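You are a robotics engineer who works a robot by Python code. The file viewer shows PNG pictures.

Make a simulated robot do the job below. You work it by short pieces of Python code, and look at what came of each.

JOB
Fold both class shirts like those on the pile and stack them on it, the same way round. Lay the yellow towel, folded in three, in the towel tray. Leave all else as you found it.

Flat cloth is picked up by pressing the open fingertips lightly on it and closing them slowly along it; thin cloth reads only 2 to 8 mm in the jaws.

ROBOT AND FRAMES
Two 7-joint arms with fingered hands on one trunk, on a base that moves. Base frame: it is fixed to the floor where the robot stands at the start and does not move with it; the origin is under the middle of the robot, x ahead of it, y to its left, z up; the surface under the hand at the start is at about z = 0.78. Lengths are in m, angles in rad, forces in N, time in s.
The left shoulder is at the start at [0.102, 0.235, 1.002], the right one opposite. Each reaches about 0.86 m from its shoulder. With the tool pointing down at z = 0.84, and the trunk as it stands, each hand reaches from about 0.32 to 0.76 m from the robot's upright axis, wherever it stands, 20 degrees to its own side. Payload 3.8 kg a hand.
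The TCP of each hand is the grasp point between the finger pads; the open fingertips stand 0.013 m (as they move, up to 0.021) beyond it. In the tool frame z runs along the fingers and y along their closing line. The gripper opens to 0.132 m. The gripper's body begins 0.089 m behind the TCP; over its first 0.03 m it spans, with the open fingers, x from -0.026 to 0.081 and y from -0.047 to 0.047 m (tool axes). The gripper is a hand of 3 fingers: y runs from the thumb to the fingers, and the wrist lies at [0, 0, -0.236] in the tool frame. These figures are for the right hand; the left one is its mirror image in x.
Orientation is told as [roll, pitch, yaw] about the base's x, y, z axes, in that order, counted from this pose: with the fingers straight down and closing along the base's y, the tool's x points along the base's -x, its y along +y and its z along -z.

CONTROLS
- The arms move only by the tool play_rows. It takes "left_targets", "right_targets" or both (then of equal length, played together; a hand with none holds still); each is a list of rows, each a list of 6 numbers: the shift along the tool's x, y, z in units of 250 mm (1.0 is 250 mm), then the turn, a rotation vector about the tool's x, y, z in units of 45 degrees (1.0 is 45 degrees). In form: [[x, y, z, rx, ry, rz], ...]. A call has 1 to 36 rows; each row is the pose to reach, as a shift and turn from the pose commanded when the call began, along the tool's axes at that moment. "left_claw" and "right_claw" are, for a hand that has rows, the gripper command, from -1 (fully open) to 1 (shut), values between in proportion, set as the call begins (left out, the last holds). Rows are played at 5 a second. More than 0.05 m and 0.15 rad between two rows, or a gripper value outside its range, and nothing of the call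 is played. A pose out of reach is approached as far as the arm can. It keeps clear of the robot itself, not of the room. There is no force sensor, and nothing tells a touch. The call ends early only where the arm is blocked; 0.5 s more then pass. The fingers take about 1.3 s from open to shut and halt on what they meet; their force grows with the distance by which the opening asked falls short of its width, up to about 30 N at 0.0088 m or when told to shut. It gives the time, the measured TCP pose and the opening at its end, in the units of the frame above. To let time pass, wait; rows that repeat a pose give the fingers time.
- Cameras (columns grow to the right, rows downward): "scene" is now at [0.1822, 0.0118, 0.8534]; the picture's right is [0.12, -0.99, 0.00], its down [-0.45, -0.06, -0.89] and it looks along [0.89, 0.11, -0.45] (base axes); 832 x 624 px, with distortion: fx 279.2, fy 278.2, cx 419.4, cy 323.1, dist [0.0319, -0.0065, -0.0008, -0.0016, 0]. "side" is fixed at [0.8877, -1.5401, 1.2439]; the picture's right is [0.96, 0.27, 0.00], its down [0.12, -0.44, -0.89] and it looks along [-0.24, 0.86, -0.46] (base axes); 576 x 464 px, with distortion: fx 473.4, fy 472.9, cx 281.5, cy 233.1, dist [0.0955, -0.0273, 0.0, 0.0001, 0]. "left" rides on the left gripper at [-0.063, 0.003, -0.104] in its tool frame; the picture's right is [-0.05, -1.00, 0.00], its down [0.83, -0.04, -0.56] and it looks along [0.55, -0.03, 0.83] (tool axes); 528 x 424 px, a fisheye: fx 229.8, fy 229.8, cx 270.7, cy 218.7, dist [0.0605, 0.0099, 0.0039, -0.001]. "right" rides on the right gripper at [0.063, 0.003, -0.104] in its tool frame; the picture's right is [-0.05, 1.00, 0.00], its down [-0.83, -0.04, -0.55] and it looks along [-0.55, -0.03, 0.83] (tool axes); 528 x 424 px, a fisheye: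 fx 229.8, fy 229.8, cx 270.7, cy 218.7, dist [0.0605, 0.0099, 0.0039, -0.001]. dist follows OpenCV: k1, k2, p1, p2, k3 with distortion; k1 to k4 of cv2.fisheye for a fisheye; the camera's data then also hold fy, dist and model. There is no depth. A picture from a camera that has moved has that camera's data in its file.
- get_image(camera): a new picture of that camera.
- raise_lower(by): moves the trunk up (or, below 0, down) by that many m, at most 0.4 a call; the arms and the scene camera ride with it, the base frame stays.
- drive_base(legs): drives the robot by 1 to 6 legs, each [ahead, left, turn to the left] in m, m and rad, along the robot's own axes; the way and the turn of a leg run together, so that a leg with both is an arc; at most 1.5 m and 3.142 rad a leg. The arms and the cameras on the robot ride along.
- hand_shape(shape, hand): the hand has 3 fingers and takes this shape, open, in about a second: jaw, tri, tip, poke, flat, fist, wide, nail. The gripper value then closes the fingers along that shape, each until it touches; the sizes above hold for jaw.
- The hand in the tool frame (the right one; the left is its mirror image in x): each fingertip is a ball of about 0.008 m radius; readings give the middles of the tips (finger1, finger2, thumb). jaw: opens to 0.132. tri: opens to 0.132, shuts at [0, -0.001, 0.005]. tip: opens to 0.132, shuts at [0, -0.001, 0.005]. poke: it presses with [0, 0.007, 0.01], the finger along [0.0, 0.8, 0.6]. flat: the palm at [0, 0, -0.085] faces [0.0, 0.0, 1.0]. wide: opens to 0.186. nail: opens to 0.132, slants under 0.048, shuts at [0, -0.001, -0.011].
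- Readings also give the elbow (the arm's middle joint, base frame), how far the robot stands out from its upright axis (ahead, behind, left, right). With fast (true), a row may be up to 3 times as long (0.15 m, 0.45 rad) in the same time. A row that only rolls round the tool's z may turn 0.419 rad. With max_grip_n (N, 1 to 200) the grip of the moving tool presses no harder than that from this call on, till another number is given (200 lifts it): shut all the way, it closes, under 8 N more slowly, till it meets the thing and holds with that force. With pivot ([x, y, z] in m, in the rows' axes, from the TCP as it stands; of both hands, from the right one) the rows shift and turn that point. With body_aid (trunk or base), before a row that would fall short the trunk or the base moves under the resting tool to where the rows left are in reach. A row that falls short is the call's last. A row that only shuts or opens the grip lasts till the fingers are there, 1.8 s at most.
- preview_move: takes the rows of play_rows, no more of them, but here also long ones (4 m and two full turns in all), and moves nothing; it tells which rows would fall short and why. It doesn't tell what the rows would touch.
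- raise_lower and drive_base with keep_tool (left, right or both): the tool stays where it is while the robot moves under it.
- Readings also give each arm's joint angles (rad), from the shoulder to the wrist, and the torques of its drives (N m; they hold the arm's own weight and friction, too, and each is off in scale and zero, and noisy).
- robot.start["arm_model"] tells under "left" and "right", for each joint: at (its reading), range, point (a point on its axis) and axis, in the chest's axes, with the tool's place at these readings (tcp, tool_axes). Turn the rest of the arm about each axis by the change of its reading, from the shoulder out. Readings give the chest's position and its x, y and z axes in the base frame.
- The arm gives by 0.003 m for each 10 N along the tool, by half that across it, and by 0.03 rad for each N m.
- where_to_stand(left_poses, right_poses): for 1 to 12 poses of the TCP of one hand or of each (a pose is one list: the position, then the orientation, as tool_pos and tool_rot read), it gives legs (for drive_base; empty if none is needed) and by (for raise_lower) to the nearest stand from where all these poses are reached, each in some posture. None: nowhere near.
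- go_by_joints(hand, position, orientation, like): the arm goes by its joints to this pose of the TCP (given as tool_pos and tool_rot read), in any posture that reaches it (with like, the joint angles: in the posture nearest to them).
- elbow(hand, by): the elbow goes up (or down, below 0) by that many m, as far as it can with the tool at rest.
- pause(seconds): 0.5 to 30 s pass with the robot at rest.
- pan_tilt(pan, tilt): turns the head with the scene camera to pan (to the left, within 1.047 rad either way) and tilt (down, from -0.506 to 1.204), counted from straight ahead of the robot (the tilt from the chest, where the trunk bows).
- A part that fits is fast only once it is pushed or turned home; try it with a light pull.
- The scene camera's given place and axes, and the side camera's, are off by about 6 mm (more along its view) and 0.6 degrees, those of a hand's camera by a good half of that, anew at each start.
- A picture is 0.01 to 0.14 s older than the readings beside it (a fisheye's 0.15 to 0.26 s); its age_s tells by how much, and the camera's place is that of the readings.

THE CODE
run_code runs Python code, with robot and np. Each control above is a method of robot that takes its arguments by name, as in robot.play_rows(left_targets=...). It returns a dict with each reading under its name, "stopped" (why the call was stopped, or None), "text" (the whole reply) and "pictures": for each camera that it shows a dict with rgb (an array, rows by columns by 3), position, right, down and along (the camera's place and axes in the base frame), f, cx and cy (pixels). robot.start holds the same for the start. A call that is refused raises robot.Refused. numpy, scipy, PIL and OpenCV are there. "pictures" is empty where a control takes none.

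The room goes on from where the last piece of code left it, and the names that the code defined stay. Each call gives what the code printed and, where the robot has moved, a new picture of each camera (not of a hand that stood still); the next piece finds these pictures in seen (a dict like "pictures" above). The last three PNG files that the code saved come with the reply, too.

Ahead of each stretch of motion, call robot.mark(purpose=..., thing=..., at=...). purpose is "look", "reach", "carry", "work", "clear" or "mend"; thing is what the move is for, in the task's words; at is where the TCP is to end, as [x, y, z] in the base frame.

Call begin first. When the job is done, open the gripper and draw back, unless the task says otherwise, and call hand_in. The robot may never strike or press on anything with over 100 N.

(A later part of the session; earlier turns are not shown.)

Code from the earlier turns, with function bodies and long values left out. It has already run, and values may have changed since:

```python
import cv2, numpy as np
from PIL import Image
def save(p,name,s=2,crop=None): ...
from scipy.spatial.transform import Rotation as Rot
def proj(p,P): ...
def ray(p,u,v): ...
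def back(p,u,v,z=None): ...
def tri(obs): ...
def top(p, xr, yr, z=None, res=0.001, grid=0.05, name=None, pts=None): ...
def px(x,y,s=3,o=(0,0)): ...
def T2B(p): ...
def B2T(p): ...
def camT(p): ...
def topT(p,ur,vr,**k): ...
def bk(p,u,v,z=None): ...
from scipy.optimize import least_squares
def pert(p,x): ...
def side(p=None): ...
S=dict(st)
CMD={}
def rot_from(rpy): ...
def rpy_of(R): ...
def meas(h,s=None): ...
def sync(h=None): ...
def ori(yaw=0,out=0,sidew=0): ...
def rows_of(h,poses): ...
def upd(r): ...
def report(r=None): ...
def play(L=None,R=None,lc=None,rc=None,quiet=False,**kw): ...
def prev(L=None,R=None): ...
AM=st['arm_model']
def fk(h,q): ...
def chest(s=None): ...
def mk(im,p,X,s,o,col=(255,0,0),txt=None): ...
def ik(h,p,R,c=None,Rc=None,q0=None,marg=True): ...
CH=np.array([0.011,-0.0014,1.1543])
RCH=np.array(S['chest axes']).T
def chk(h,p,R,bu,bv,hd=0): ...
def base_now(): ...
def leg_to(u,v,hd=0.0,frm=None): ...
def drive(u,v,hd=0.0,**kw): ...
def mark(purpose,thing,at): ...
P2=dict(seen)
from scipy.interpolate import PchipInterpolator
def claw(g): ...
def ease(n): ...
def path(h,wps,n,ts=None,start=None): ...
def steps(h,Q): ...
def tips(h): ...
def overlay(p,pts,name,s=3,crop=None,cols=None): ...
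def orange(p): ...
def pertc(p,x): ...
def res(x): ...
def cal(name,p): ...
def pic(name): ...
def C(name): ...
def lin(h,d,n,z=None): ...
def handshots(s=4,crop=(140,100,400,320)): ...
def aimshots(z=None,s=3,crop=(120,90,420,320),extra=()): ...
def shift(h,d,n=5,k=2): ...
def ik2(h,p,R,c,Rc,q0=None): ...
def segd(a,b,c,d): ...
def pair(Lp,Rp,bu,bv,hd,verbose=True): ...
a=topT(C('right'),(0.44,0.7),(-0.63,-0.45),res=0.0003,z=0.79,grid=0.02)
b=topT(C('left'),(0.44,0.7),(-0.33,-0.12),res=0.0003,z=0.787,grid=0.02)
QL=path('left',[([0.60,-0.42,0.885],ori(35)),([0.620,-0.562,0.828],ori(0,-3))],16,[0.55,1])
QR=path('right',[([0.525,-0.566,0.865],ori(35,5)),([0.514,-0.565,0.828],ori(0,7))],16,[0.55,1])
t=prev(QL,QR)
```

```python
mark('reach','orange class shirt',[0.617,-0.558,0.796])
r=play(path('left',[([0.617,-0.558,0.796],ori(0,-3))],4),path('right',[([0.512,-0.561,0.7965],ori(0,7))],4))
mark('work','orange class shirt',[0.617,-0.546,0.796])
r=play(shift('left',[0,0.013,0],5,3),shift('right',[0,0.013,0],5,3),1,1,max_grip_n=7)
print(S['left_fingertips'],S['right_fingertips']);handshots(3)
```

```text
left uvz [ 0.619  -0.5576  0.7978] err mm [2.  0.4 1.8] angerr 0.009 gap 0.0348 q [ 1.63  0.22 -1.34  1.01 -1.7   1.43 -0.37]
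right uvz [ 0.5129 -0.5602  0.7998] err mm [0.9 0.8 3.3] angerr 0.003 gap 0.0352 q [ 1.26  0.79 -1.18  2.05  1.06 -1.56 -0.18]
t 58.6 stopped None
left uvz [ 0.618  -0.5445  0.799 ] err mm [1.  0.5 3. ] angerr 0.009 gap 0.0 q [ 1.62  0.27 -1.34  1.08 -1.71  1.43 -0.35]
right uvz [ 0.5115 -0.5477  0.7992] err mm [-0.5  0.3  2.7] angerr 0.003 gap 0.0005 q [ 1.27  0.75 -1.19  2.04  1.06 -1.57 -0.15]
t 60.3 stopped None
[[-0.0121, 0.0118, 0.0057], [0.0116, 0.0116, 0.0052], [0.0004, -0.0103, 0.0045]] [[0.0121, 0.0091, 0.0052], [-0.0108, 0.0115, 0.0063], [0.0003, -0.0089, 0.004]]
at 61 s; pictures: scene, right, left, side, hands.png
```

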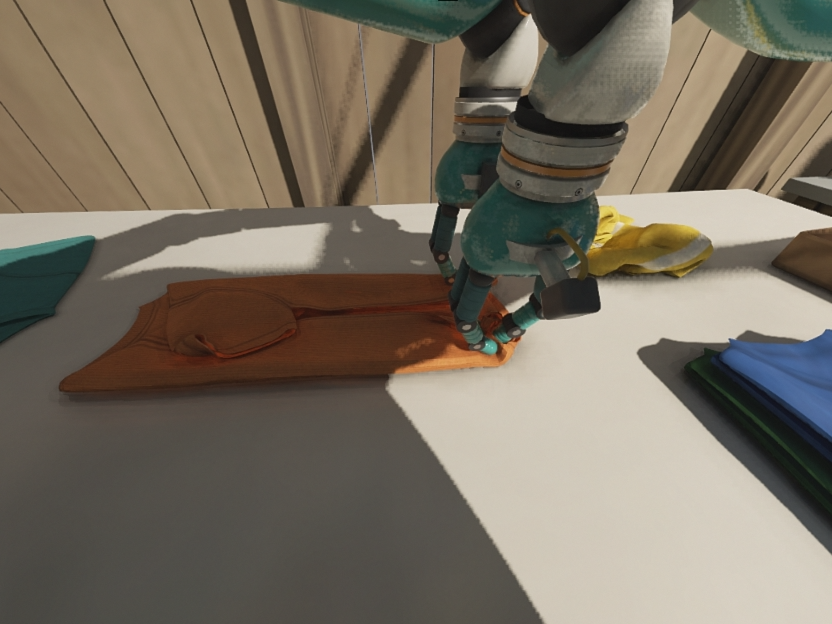

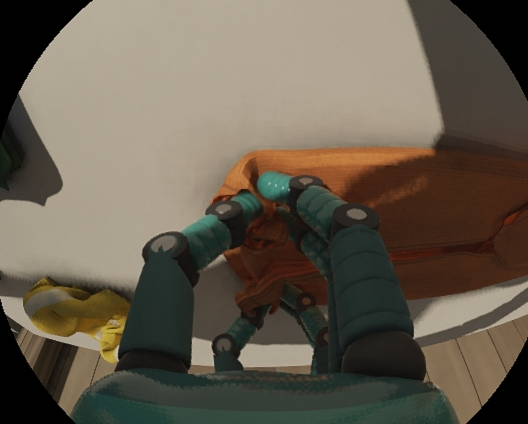

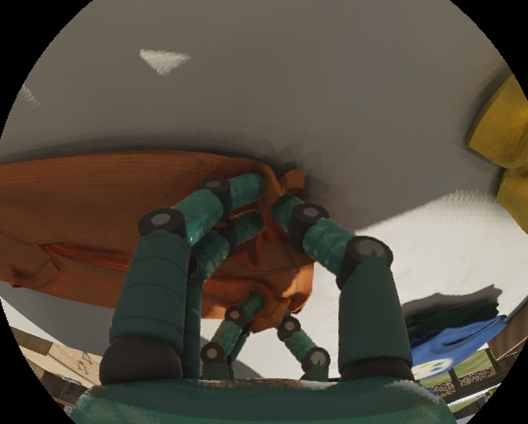

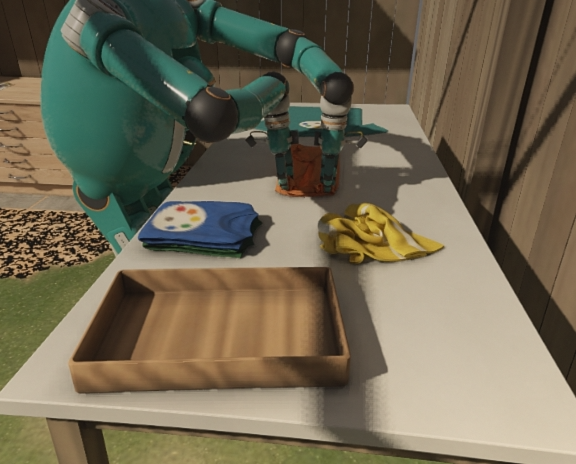

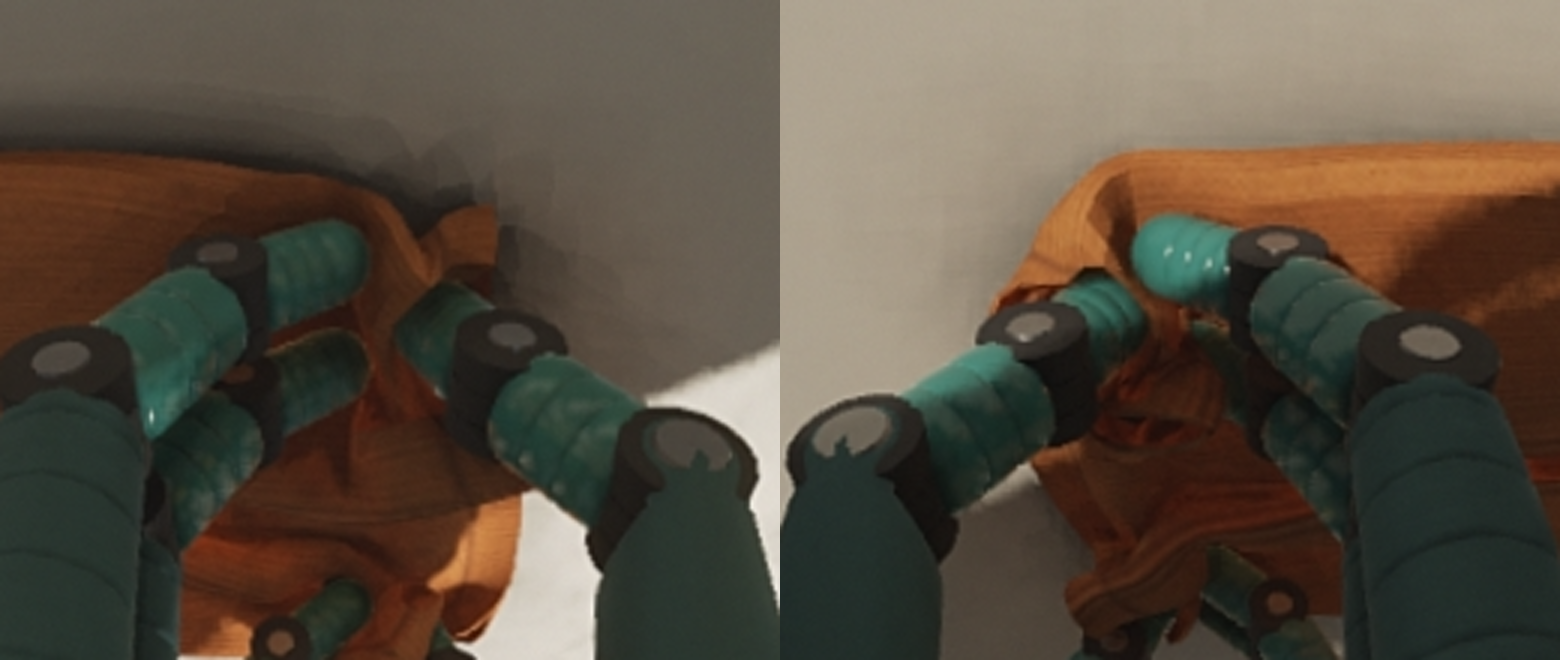

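```python
WL=[([0.618,-0.535,0.84],ori(0,-3)),([0.62,-0.50,0.90],ori(0,-3,-2)),([0.621,-0.445,0.94],ori(0,-3,-5))]
WR=[([0.512,-0.537,0.84],ori(0,7)),([0.511,-0.502,0.90],ori(0,6,-2)),([0.510,-0.447,0.94],ori(0,5,-5))]
QL=path('left',WL,9);QR=path('right',WR,9)
t=prev(QL,QR);print(t)
if t.startswith('every'):
    mark('work','orange class shirt',QL[-1][0])
    r=play(QL,QR,1,1,max_grip_n=15)
```

```text
every row is in reach
left fingertips at the last pose, as now bent (base frame): [[0.695, -0.327, 0.932], [0.672, -0.333, 0.934], [0.687, -0.349, 0.936]]
right fingertips at the last pose, as now bent (base frame): [[0.562, -0.356, 0.934], [0.585, -0.349, 0.934], [0.576, -0.367, 0.936]]
left uvz [ 0.6196 -0.4477  0.9386] err mm [-1.4 -2.7 -1.4] angerr 0.003 gap 0.0 q [ 1.68  0.71 -1.17  1.54 -1.54  1.57 -0.3 ]
right uvz [ 0.5087 -0.4463  0.9408] err mm [-1.3  0.7  0.8] angerr 0.004 gap 0.0 q [ 1.77  0.51 -1.23  1.86  1.48 -1.71  0.05]
t 63.5 stopped None
at 64 s; pictures: scene, right, left, side
```

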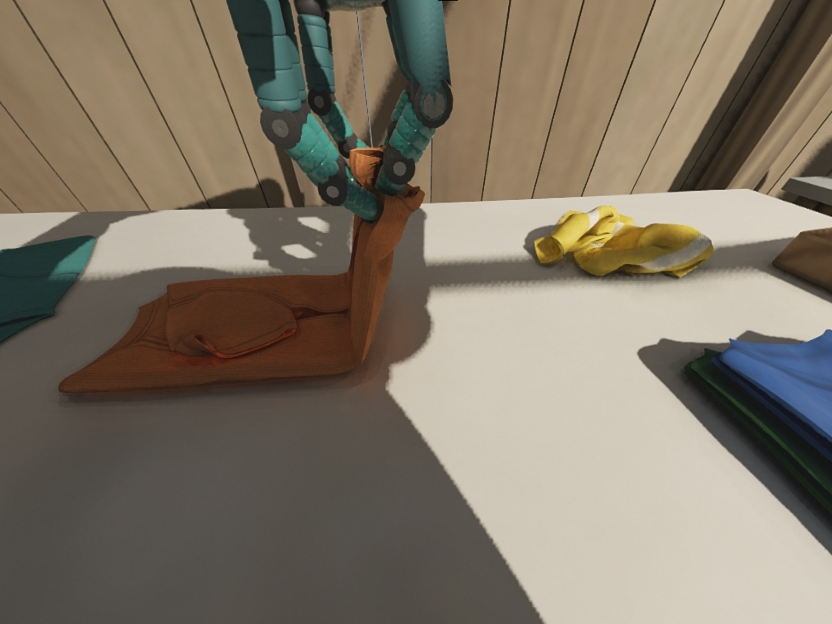

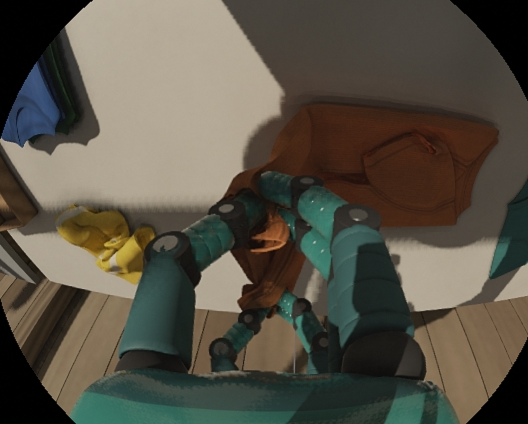

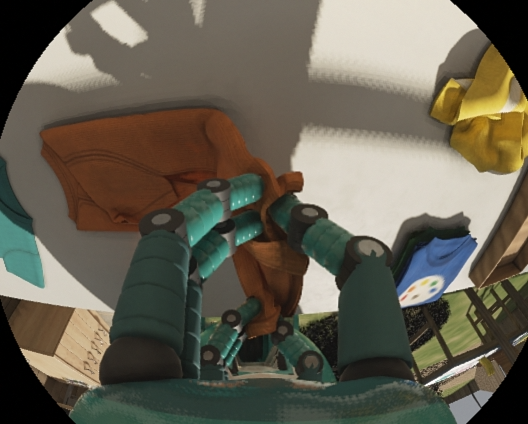

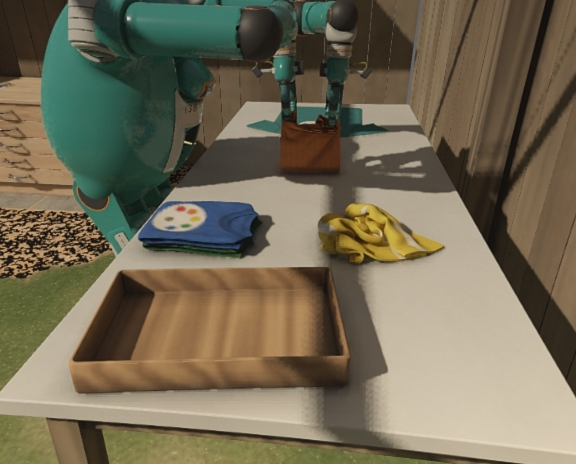

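```python
u0,v0,h0=base_now()
mark('work','orange class shirt',[0.62,-0.30,0.94])
drive(u0,v0+0.145,h0)
print(CMD['left'][0],CMD['right'][0])
WL=[([0.621,-0.24,0.895],ori(0,-3,-12)),([0.622,-0.195,0.826],ori(0,-3,-20))]
WR=[([0.511,-0.242,0.895],ori(0,4,-12)),([0.511,-0.197,0.826],ori(0,3,-20))]
QL=path('left',WL,9);QR=path('right',WR,9)
t=prev(QL,QR);print(t)
if t.startswith('every'):
    mark('work','orange class shirt',QL[-1][0])
    r=play(QL,QR)
    topT(pic('scene'),(0.4,0.8),(-0.55,-0.05),res=0.0005,z=0.795,name='t1.png');
```

```text
base [ 0.1229 -0.2941 -0.0844] stopped None
[ 0.62053386 -0.30318876  0.9386    ] [ 0.50923389 -0.30289429  0.9422    ]
every row is in reach
left fingertips at the last pose, as now bent (base frame): [[0.655, -0.082, 0.816], [0.632, -0.087, 0.818], [0.646, -0.102, 0.824]]
right fingertips at the last pose, as now bent (base frame): [[0.524, -0.111, 0.817], [0.547, -0.104, 0.817], [0.537, -0.119, 0.822]]
left uvz [ 0.6211 -0.1944  0.8268] err mm [-0.9  0.6  0.8] angerr 0.007 gap 0.0 q [ 1.26  1.02 -1.09  1.69 -1.55  1.21 -0.64]
right uvz [ 0.5104 -0.197   0.825 ] err mm [-0.6  0.  -1. ] angerr 0.004 gap 0.0 q [ 1.77 -0.07 -1.45  1.15  1.38 -1.73 -0.08]
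t 68.3 stopped None
at 68 s; pictures: scene, right, left, side, t1.png
```

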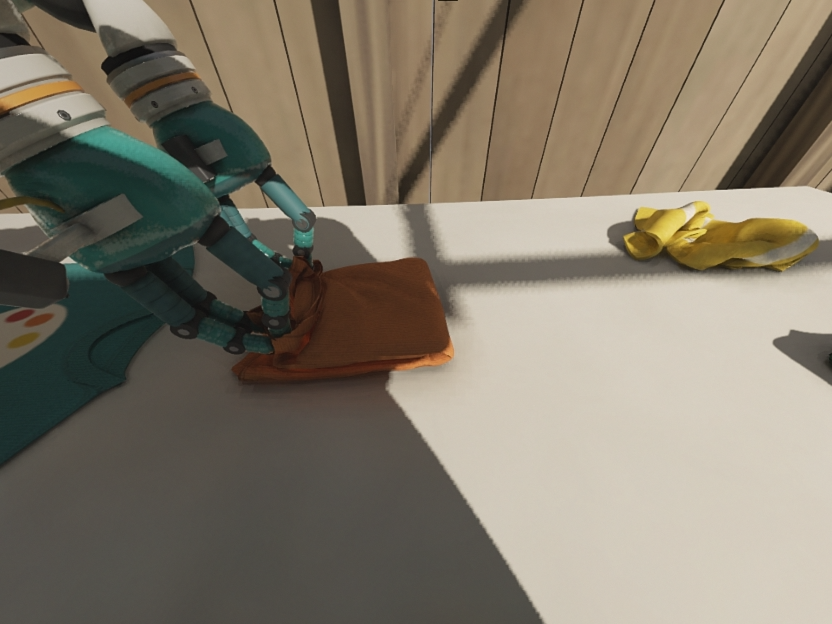

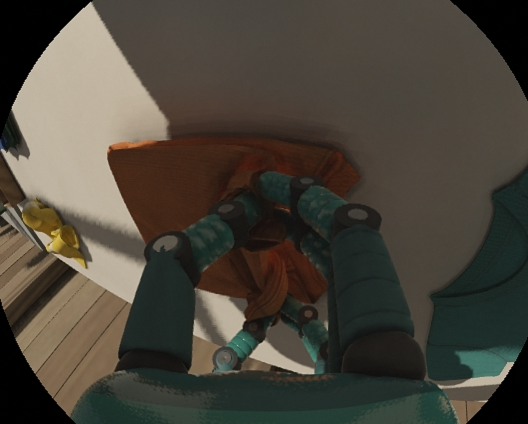

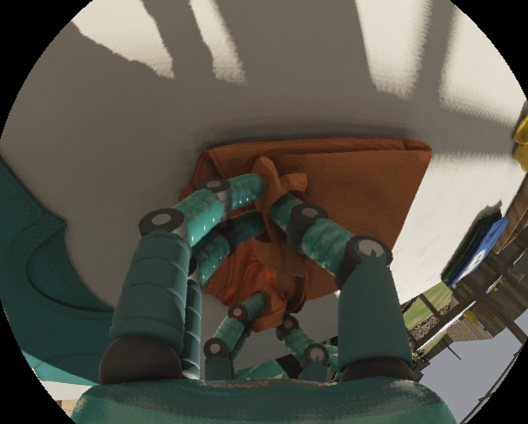

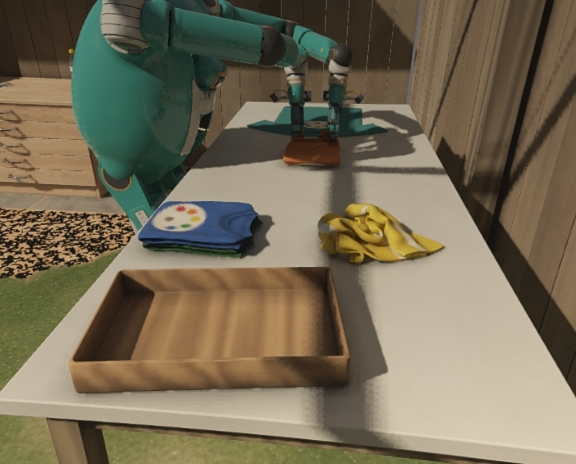

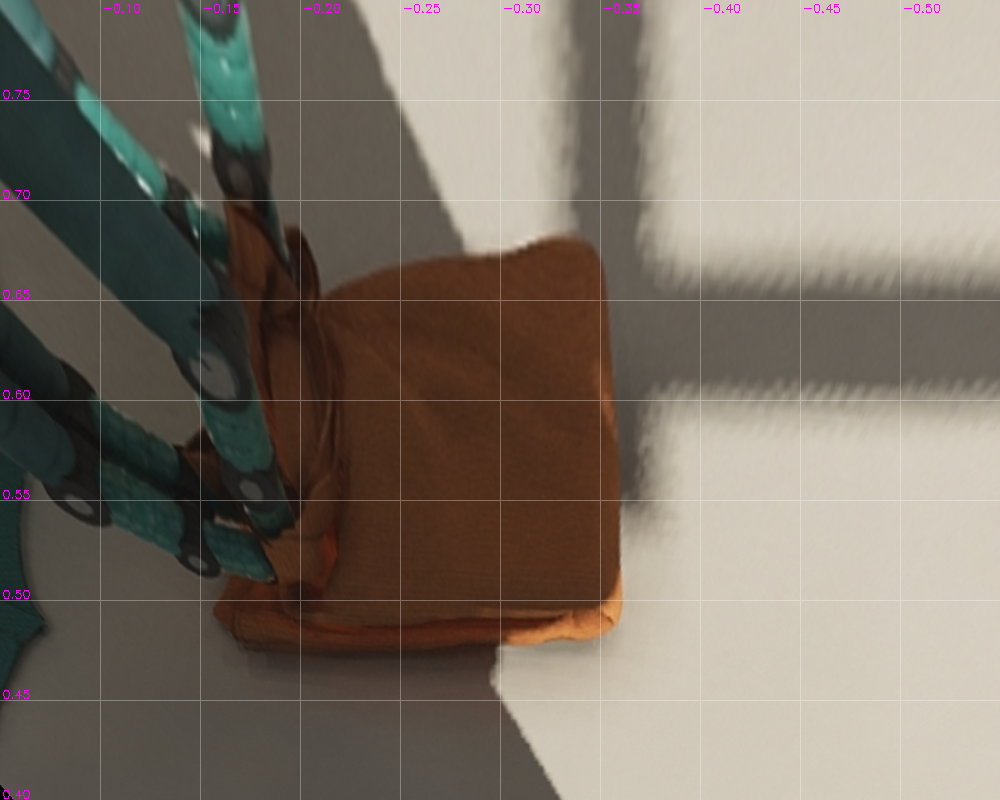

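```python
a=topT(C('left'),(0.44,0.7),(-0.42,-0.1),res=0.0004,z=0.793,grid=0.02)
b=topT(C('right'),(0.44,0.7),(-0.42,-0.1),res=0.0004,z=0.793,grid=0.02)
Image.fromarray(np.hstack([a,b])).save('t1.png')
save(seen['scene'],'a.png',5,(200,230,480,400))
```

```text
at 68 s; pictures: t1.png, a.png
```

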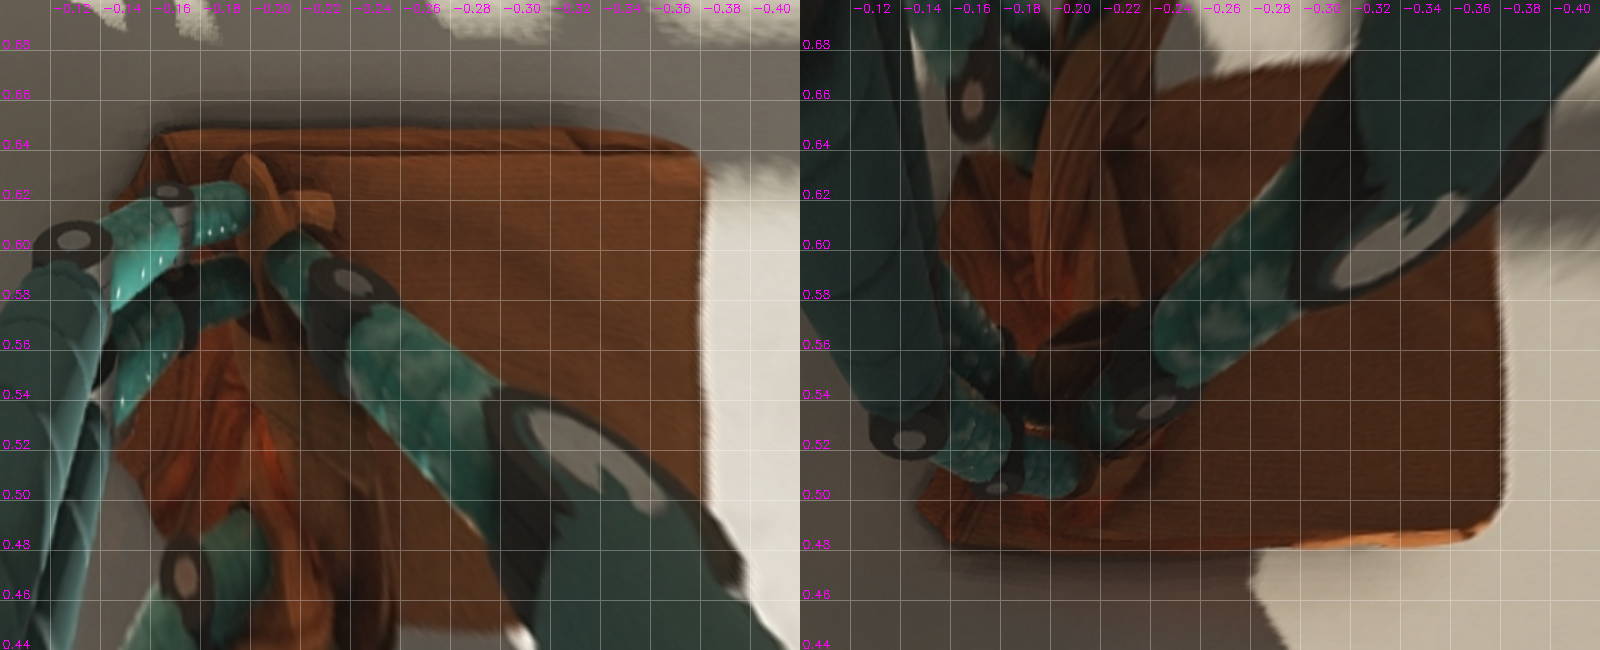

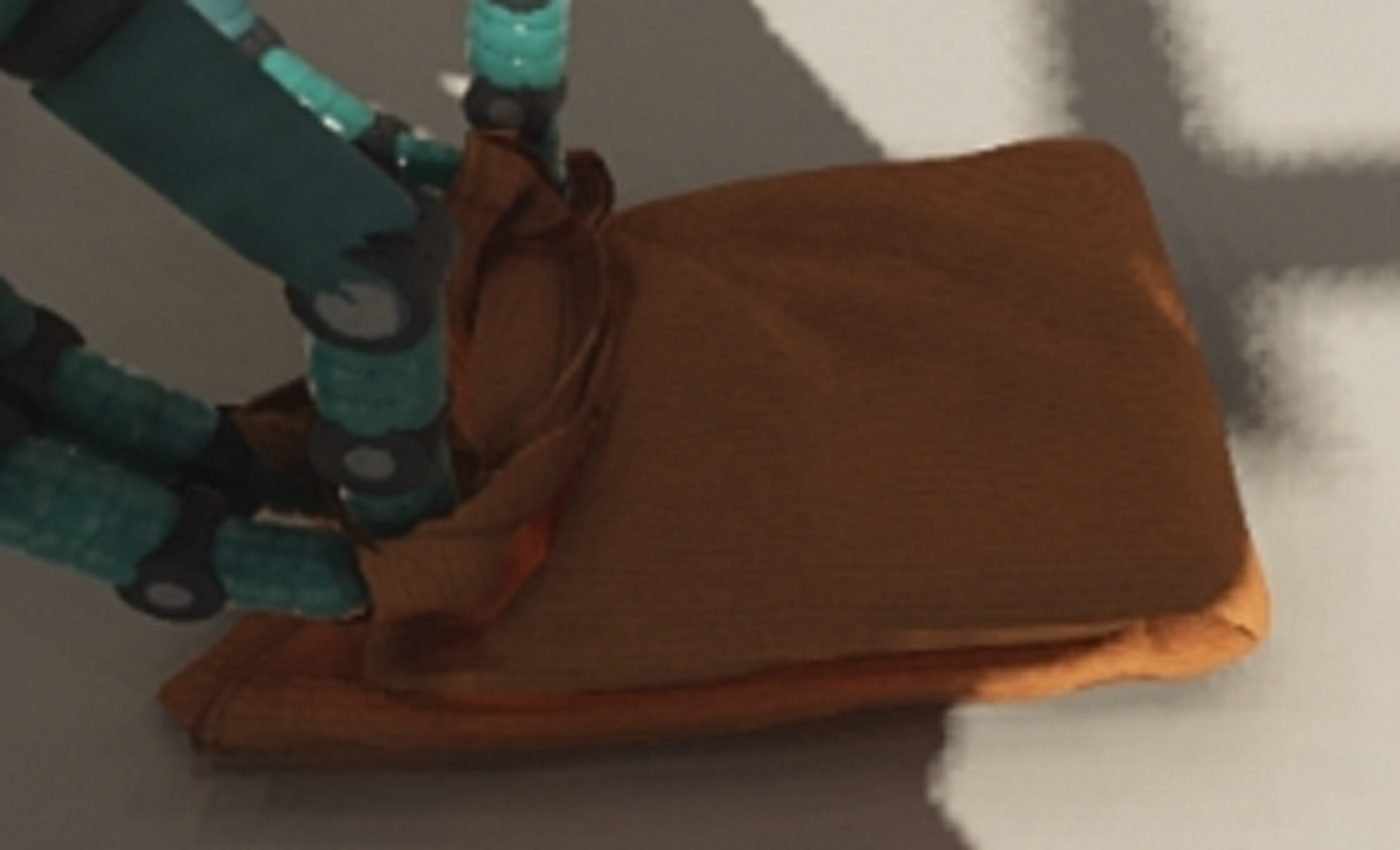

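```python
WL=[([0.622,-0.191,0.832],ori(0,-3,-27)),([0.622,-0.178,0.85],ori(0,-3,-24)),([0.625,-0.21,0.90],ori(0,-3,-8))]
WR=[([0.511,-0.193,0.832],ori(0,3,-27)),([0.511,-0.180,0.85],ori(0,3,-24)),([0.508,-0.212,0.90],ori(0,5,-8))]
ts=[0.25,0.55,1]
QL=path('left',WL,9,ts);QR=path('right',WR,9,ts)
t=prev(QL,QR);print(t)
if t.startswith('every'):
    mark('clear','orange class shirt',QL[-1][0])
    r=play(QL,QR,claw(0.04),claw(0.04))
    save(pic('scene'),'a.png',5,(200,230,480,400))
```

```text
every row is in reach
left fingertips at the last pose, as now bent (base frame): [[0.66, -0.095, 0.892], [0.637, -0.1, 0.893], [0.651, -0.116, 0.896]]
right fingertips at the last pose, as now bent (base frame): [[0.523, -0.125, 0.892], [0.546, -0.118, 0.893], [0.537, -0.133, 0.894]]
left uvz [ 0.6241 -0.2084  0.8994] err mm [-0.9  1.6 -0.6] angerr 0.004 gap 0.0413 q [ 1.5   0.95 -1.12  1.7  -1.55  1.48 -0.44]
right uvz [ 0.5067 -0.2094  0.9002] err mm [-1.3  2.6  0.2] angerr 0.002 gap 0.0397 q [ 1.8   0.18 -1.3   1.53  1.42 -1.7   0.04]
t 70.5 stopped None
at 71 s; pictures: scene, right, left, side, a.png
```

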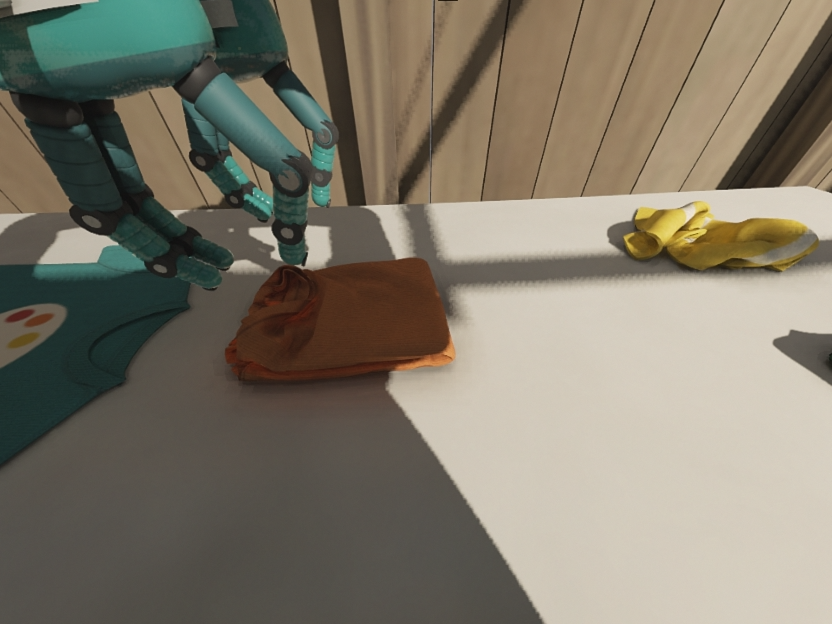

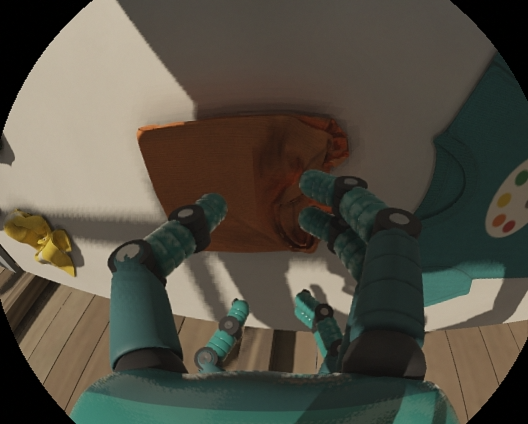

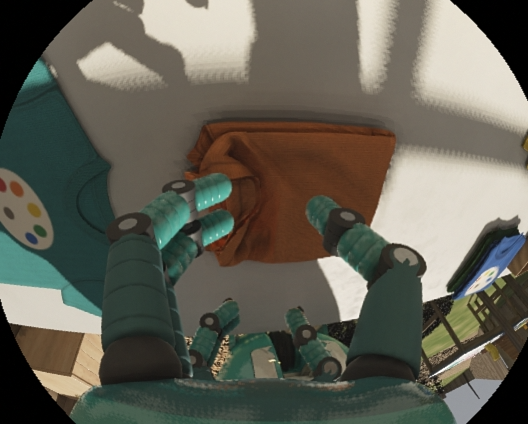

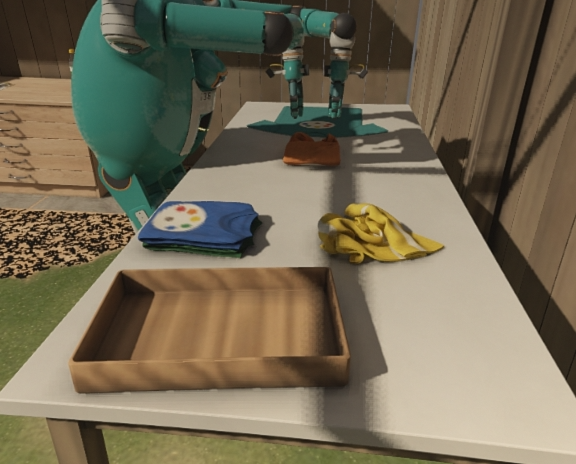

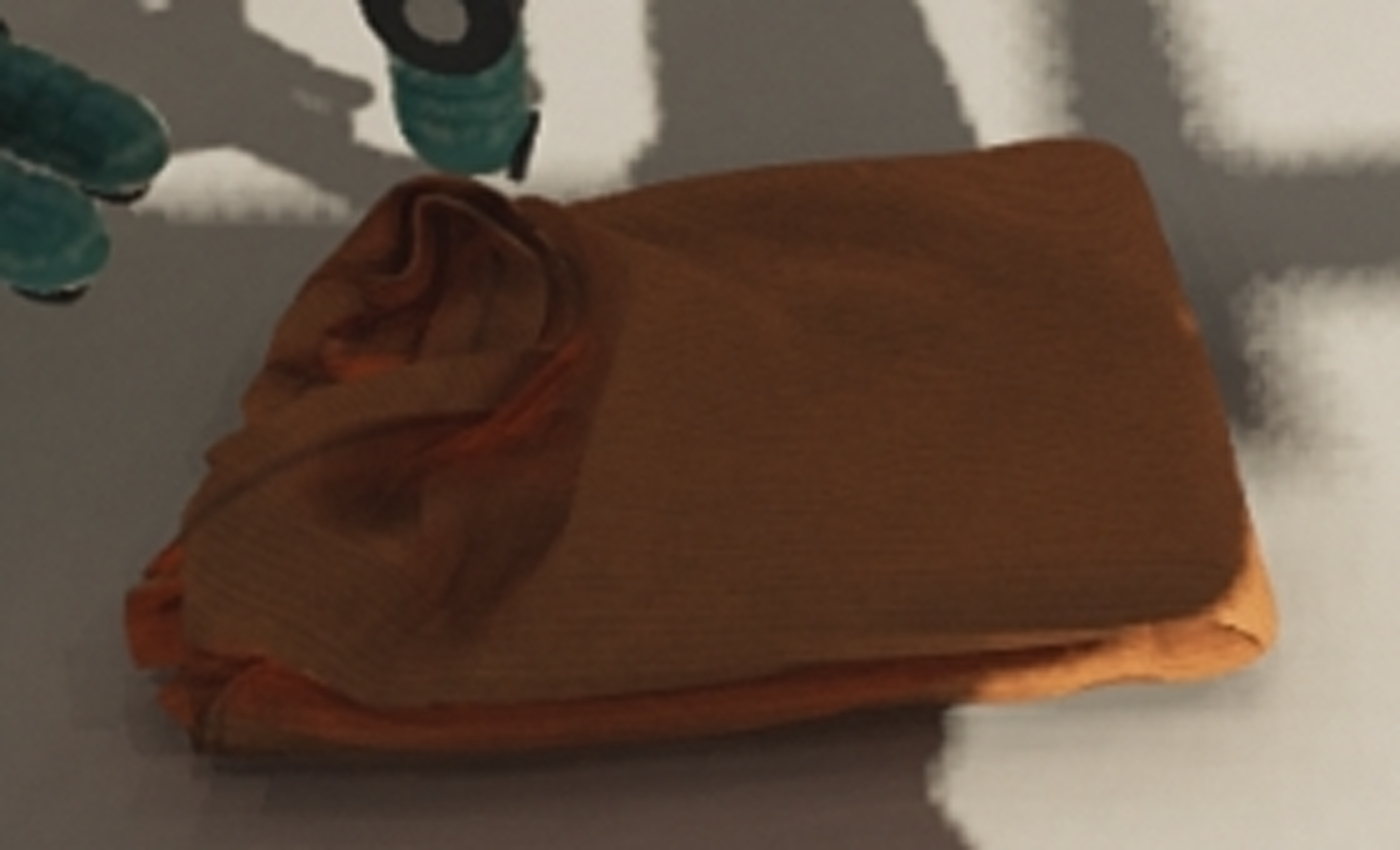

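```python
QL=path('left',[([0.625,-0.31,0.885],ori(0,-3,4)),([0.624,-0.361,0.838],ori(0,-3,10))],8)
QR=path('right',[([0.506,-0.31,0.885],ori(0,6,4)),([0.506,-0.361,0.838],ori(0,6,10))],8)
t=prev(QL,QR);print(t)
if t.startswith('every'):
    mark('reach','orange class shirt',QL[-1][0])
    r=play(QL,QR,claw(0.037),claw(0.037));aimshots(0.79)
    a=topT(pic('left'),(0.44,0.7),(-0.42,-0.1),res=0.0004,z=0.793,grid=0.02)
    b=topT(pic('right'),(0.44,0.7),(-0.42,-0.1),res=0.0004,z=0.793,grid=0.02)
    Image.fromarray(np.hstack([a,b])).save('t1.png')
```

```text
every row is in reach
left fingertips at the last pose, as now bent (base frame): [[0.68, -0.225, 0.837], [0.657, -0.229, 0.839], [0.678, -0.284, 0.829]]
right fingertips at the last pose, as now bent (base frame): [[0.541, -0.248, 0.836], [0.565, -0.245, 0.838], [0.562, -0.302, 0.828]]
left uvz [ 0.6244 -0.3589  0.8382] err mm [0.4 2.1 0.2] angerr 0.007 gap 0.036 q [ 1.69  0.3  -1.34  1.09 -1.69  1.62 -0.34]
right uvz [ 0.5057 -0.3617  0.8381] err mm [-0.3 -0.7  0.1] angerr 0.006 gap 0.0375 q [ 1.43  0.8  -1.27  2.08  1.22 -1.35 -0.06]
t 72.6 stopped None
at 73 s; pictures: scene, right, left, side, hands.png, t1.png
```

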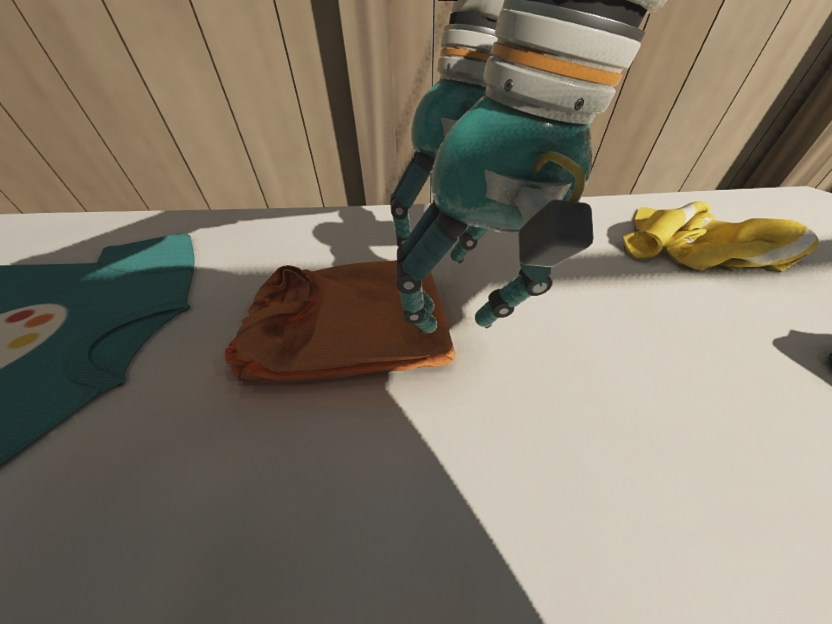

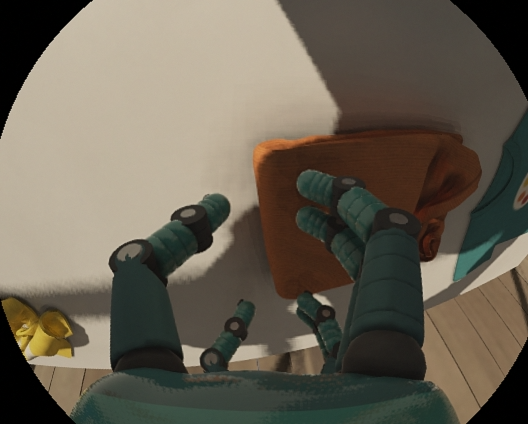

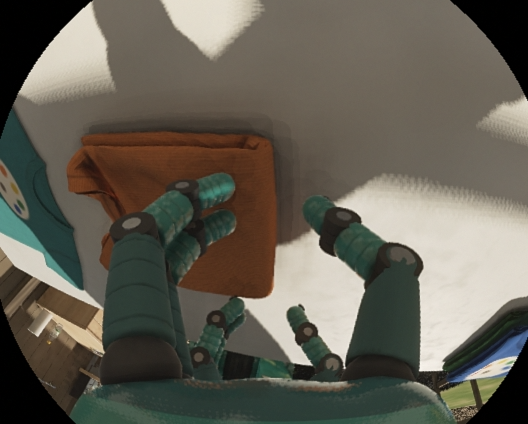

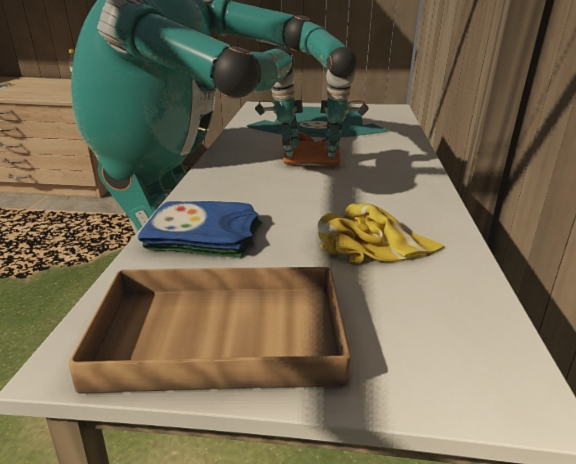

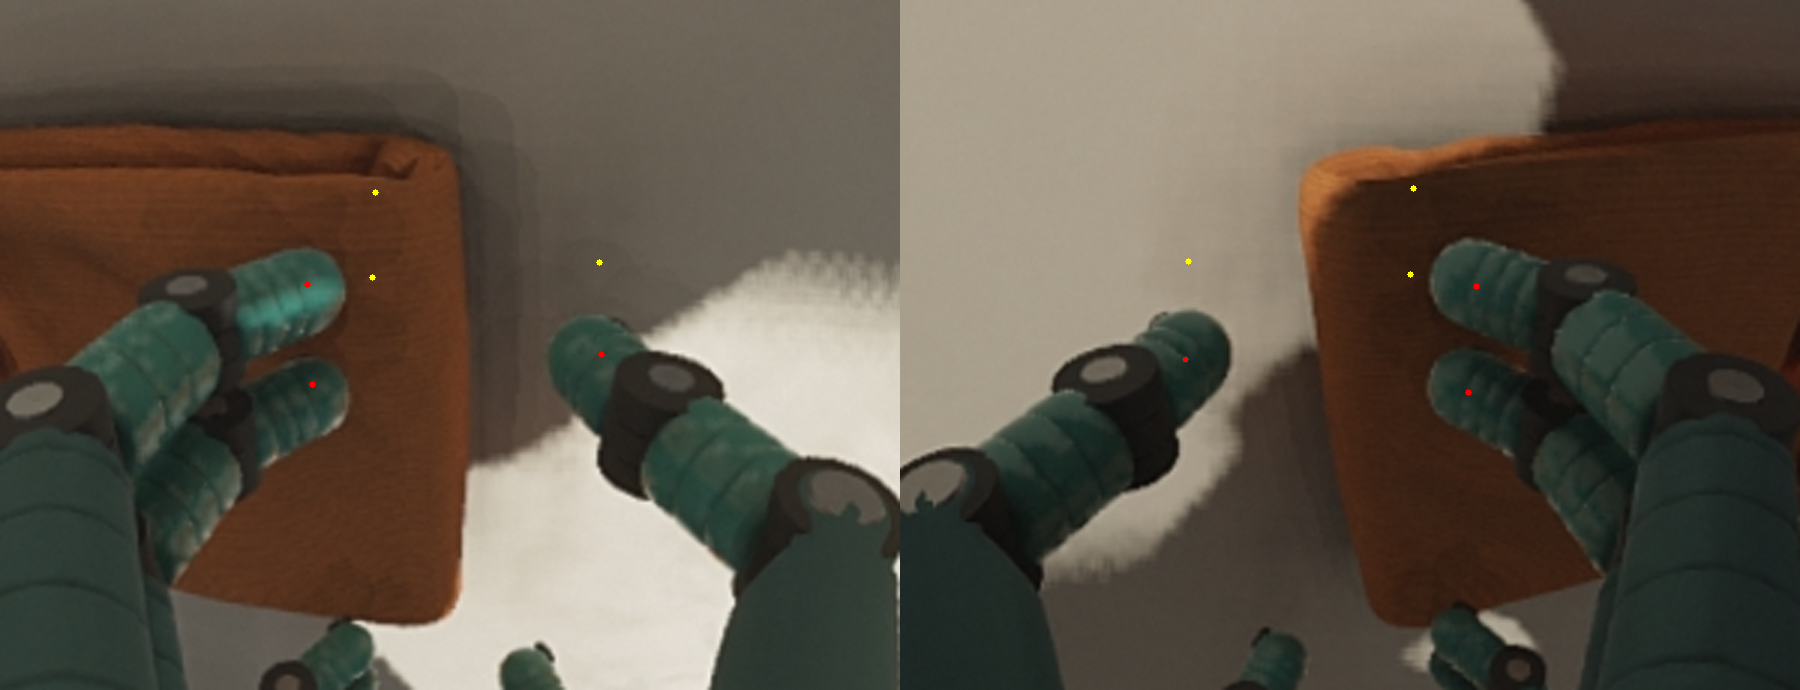

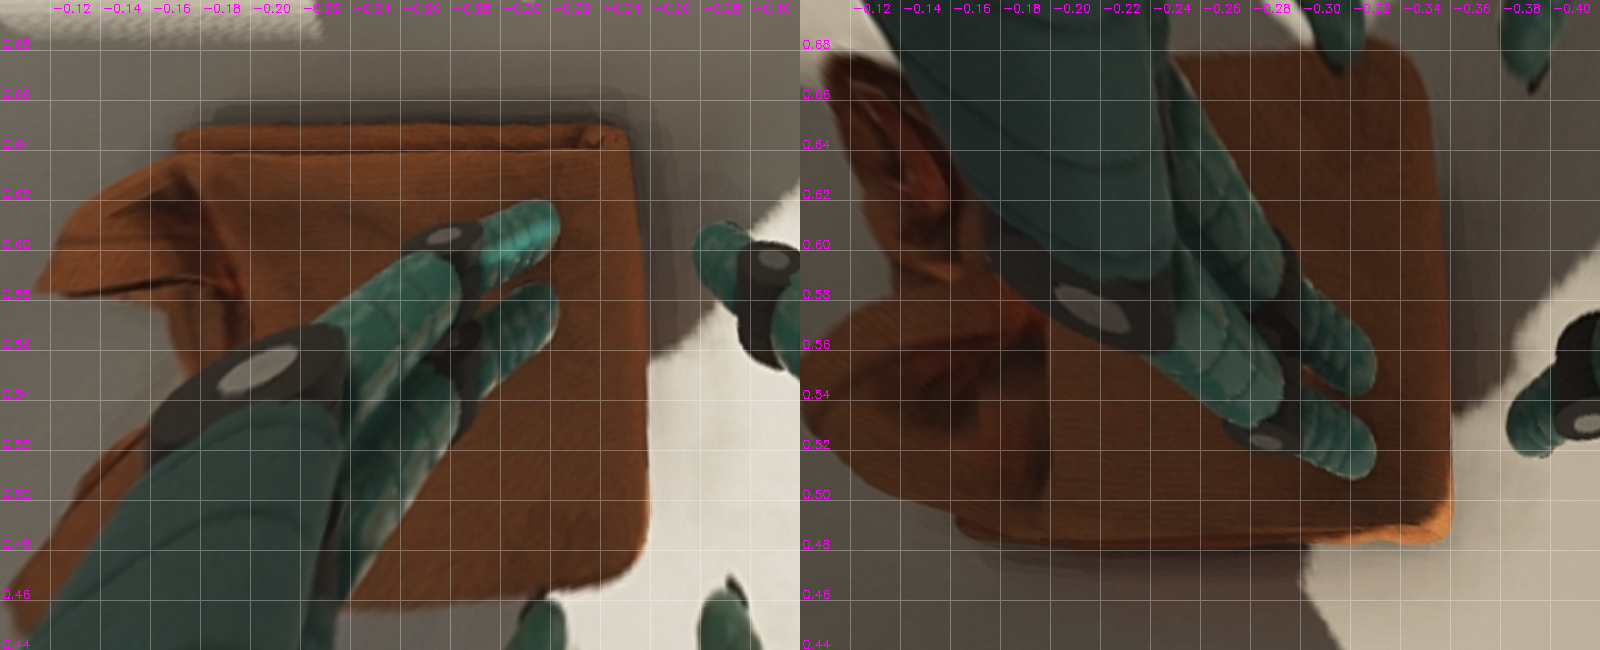

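```python
mark('reach','orange class shirt',[0.624,-0.35,0.799])
r=play(path('left',[([0.624,-0.350,0.799],ori(0,-3,10))],5),path('right',[([0.507,-0.355,0.7995],ori(0,6,10))],5))
print(tips('left').round(4),tips('right').round(4))
mark('work','orange class shirt',[0.624,-0.338,0.799])
r=play(shift('left',[0,0.011,0],5,3),shift('right',[0,0.011,0],5,3),1,1,max_grip_n=7)
print(S['left_fingertips'],S['right_fingertips']);handshots(3)
```

```text
left uvz [ 0.623  -0.35    0.8014] err mm [-1.  -0.   2.4] angerr 0.003 gap 0.0359 q [ 1.63  0.3  -1.38  1.08 -1.72  1.57 -0.35]
right uvz [ 0.5082 -0.3541  0.7996] err mm [1.2 0.9 0.1] angerr 0.004 gap 0.0375 q [ 1.37  0.75 -1.32  2.02  1.13 -1.31 -0.07]
t 74.0 stopped None
[[ 0.6343 -0.3224  0.8008]
 [ 0.6109 -0.3233  0.8003]
 [ 0.6229 -0.3767  0.7929]] [[ 0.4965 -0.328   0.7975]
 [ 0.5208 -0.3276  0.8003]
 [ 0.5083 -0.3809  0.7909]]
left uvz [ 0.6208 -0.3368  0.8016] err mm [-3.2  2.2  2.6] angerr 0.007 gap 0.0031 q [ 1.62  0.33 -1.38  1.13 -1.72  1.57 -0.34]
right uvz [ 0.5051 -0.342   0.8018] err mm [-1.9  2.   2.3] angerr 0.003 gap 0.0032 q [ 1.38  0.72 -1.32  2.01  1.13 -1.32 -0.05]
t 75.5 stopped None
[[-0.0116, 0.0143, 0.0062], [0.0118, 0.0124, 0.0061], [-0.0004, -0.0112, 0.0049]] [[0.0125, 0.0129, 0.0058], [-0.0119, 0.0117, 0.0059], [0.0006, -0.0135, 0.005]]
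at 76 s; pictures: scene, right, left, side, hands.png
```

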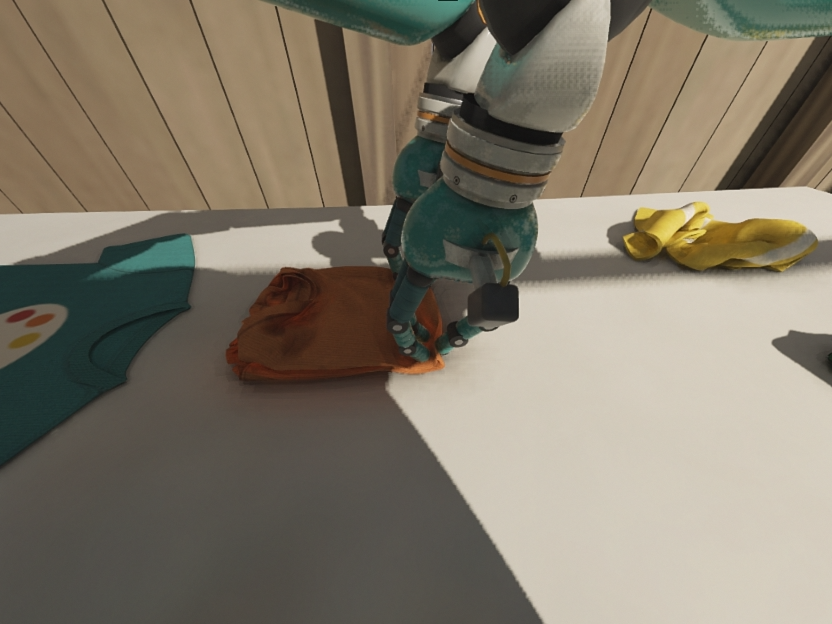

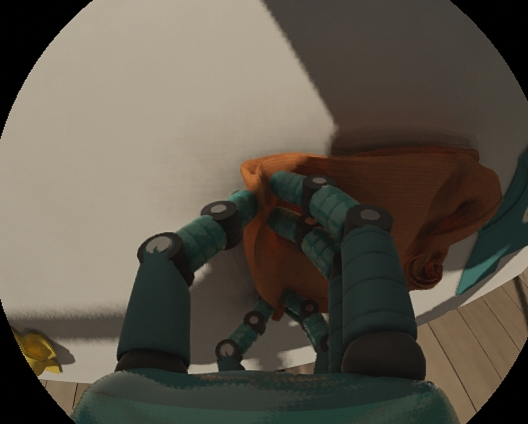

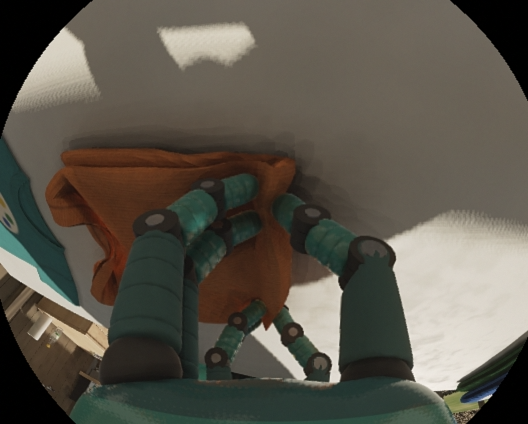

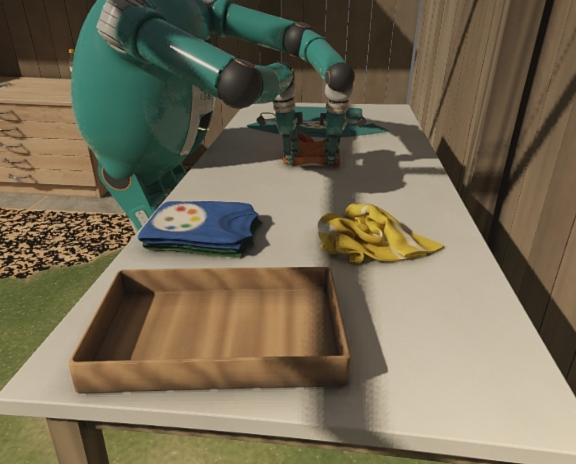

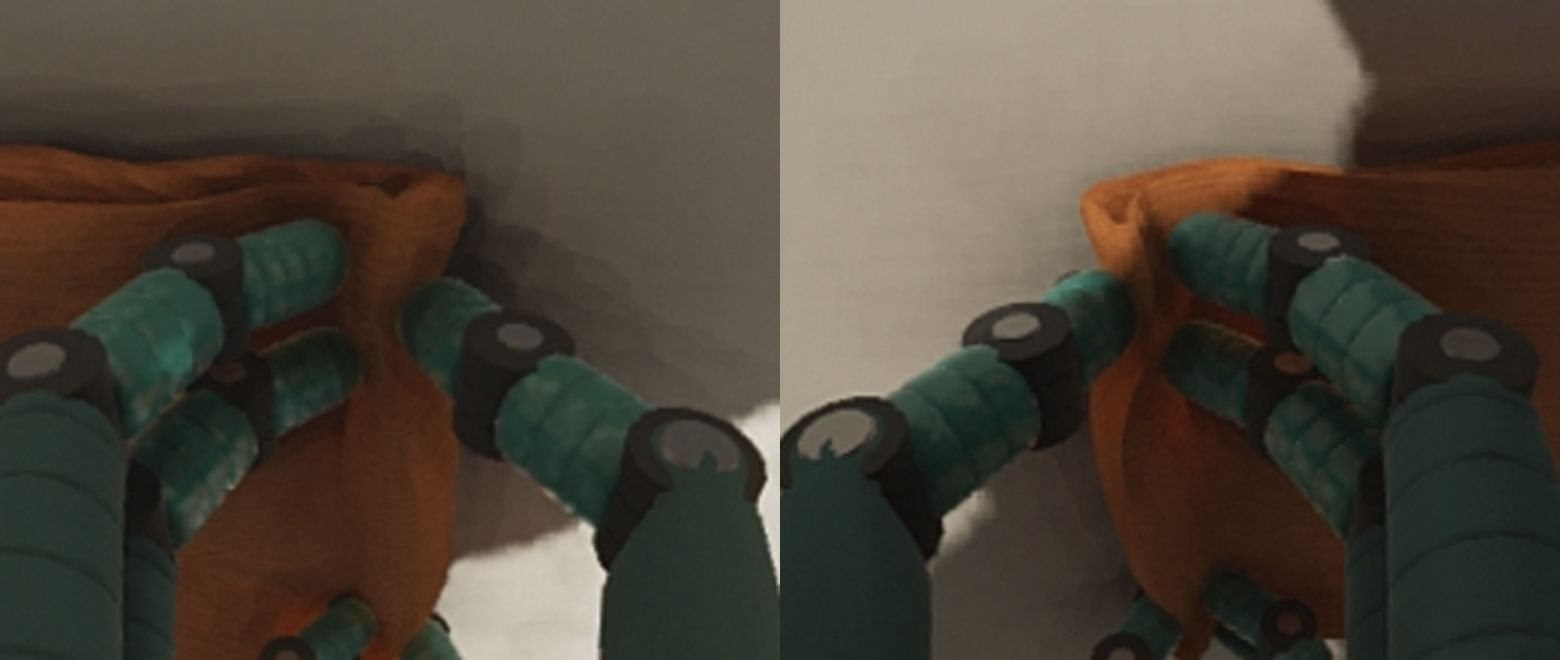

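```python
def two(c,yaw,out,half,sp=(3,6),sidew=0):
    """both hands on one edge: centre c, edge direction by yaw (0: left hand far, 90: left hand left); out tilts about the edge"""
    Z=Rot.from_euler('z',np.radians(yaw)).as_matrix();e=Z@np.array([1.,0,0])
    return (np.array(c)+half*e,Z@ori(0,-sp[0],out)),(np.array(c)-half*e,Z@ori(0,sp[1],out))
def twopath(keys,n,ts=None):
    # keys: rows of [u,v,z,yaw,tilt,half,spL,spR], the first is the present state
    K=np.array(keys,float)
    if ts is None:
        d=np.maximum(np.linalg.norm(np.diff(K[:,:3],axis=0),axis=1),0.25*np.radians(np.abs(np.diff(K[:,3:5],axis=0))).max(1))+1e-4;ts=np.cumsum(d)/d.sum()
    ts=np.r_[0,ts];ts[-1]=1
    V=PchipInterpolator(ts,K)(np.clip(ease(n),0,1))
    P=[two(k[:3],k[3],k[4],k[5],k[6:8]) for k in V]
    return [p[0] for p in P],[p[1] for p in P]
keys=[[0.5655,-0.3415,0.799,0,10,0.0585,3,6],[0.565,-0.332,0.87,0,10,0.06,3,6],[0.565,-0.30,0.96,0,5,0.06,3,5],[0.57,-0.29,1.025,12,0,0.06,3,4],[0.59,-0.31,1.06,55,-12,0.06,4,4],[0.60,-0.335,1.07,85,-22,0.06,4,4]]
QL,QR=twopath(keys,26)
print(steps('left',QL),steps('right',QR));t=prev(QL,QR);print(t)
pf=cal('left',P2['left']);topT(pf,(-1.2,0.3),(-2.0,0.8),res=0.0025,z=0.0,grid=0.2,name='t1.png');
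```

```text
(np.float64(0.031), 0.118) (np.float64(0.0299), 0.118)
every row is in reach
left fingertips at the last pose, as now bent (base frame): [[0.631, -0.162, 1.059], [0.634, -0.186, 1.061], [0.652, -0.173, 1.069]]
right fingertips at the last pose, as now bent (base frame): [[0.643, -0.305, 1.058], [0.643, -0.281, 1.061], [0.661, -0.292, 1.068]]
at 76 s; pictures: scene, side, t1.png
```

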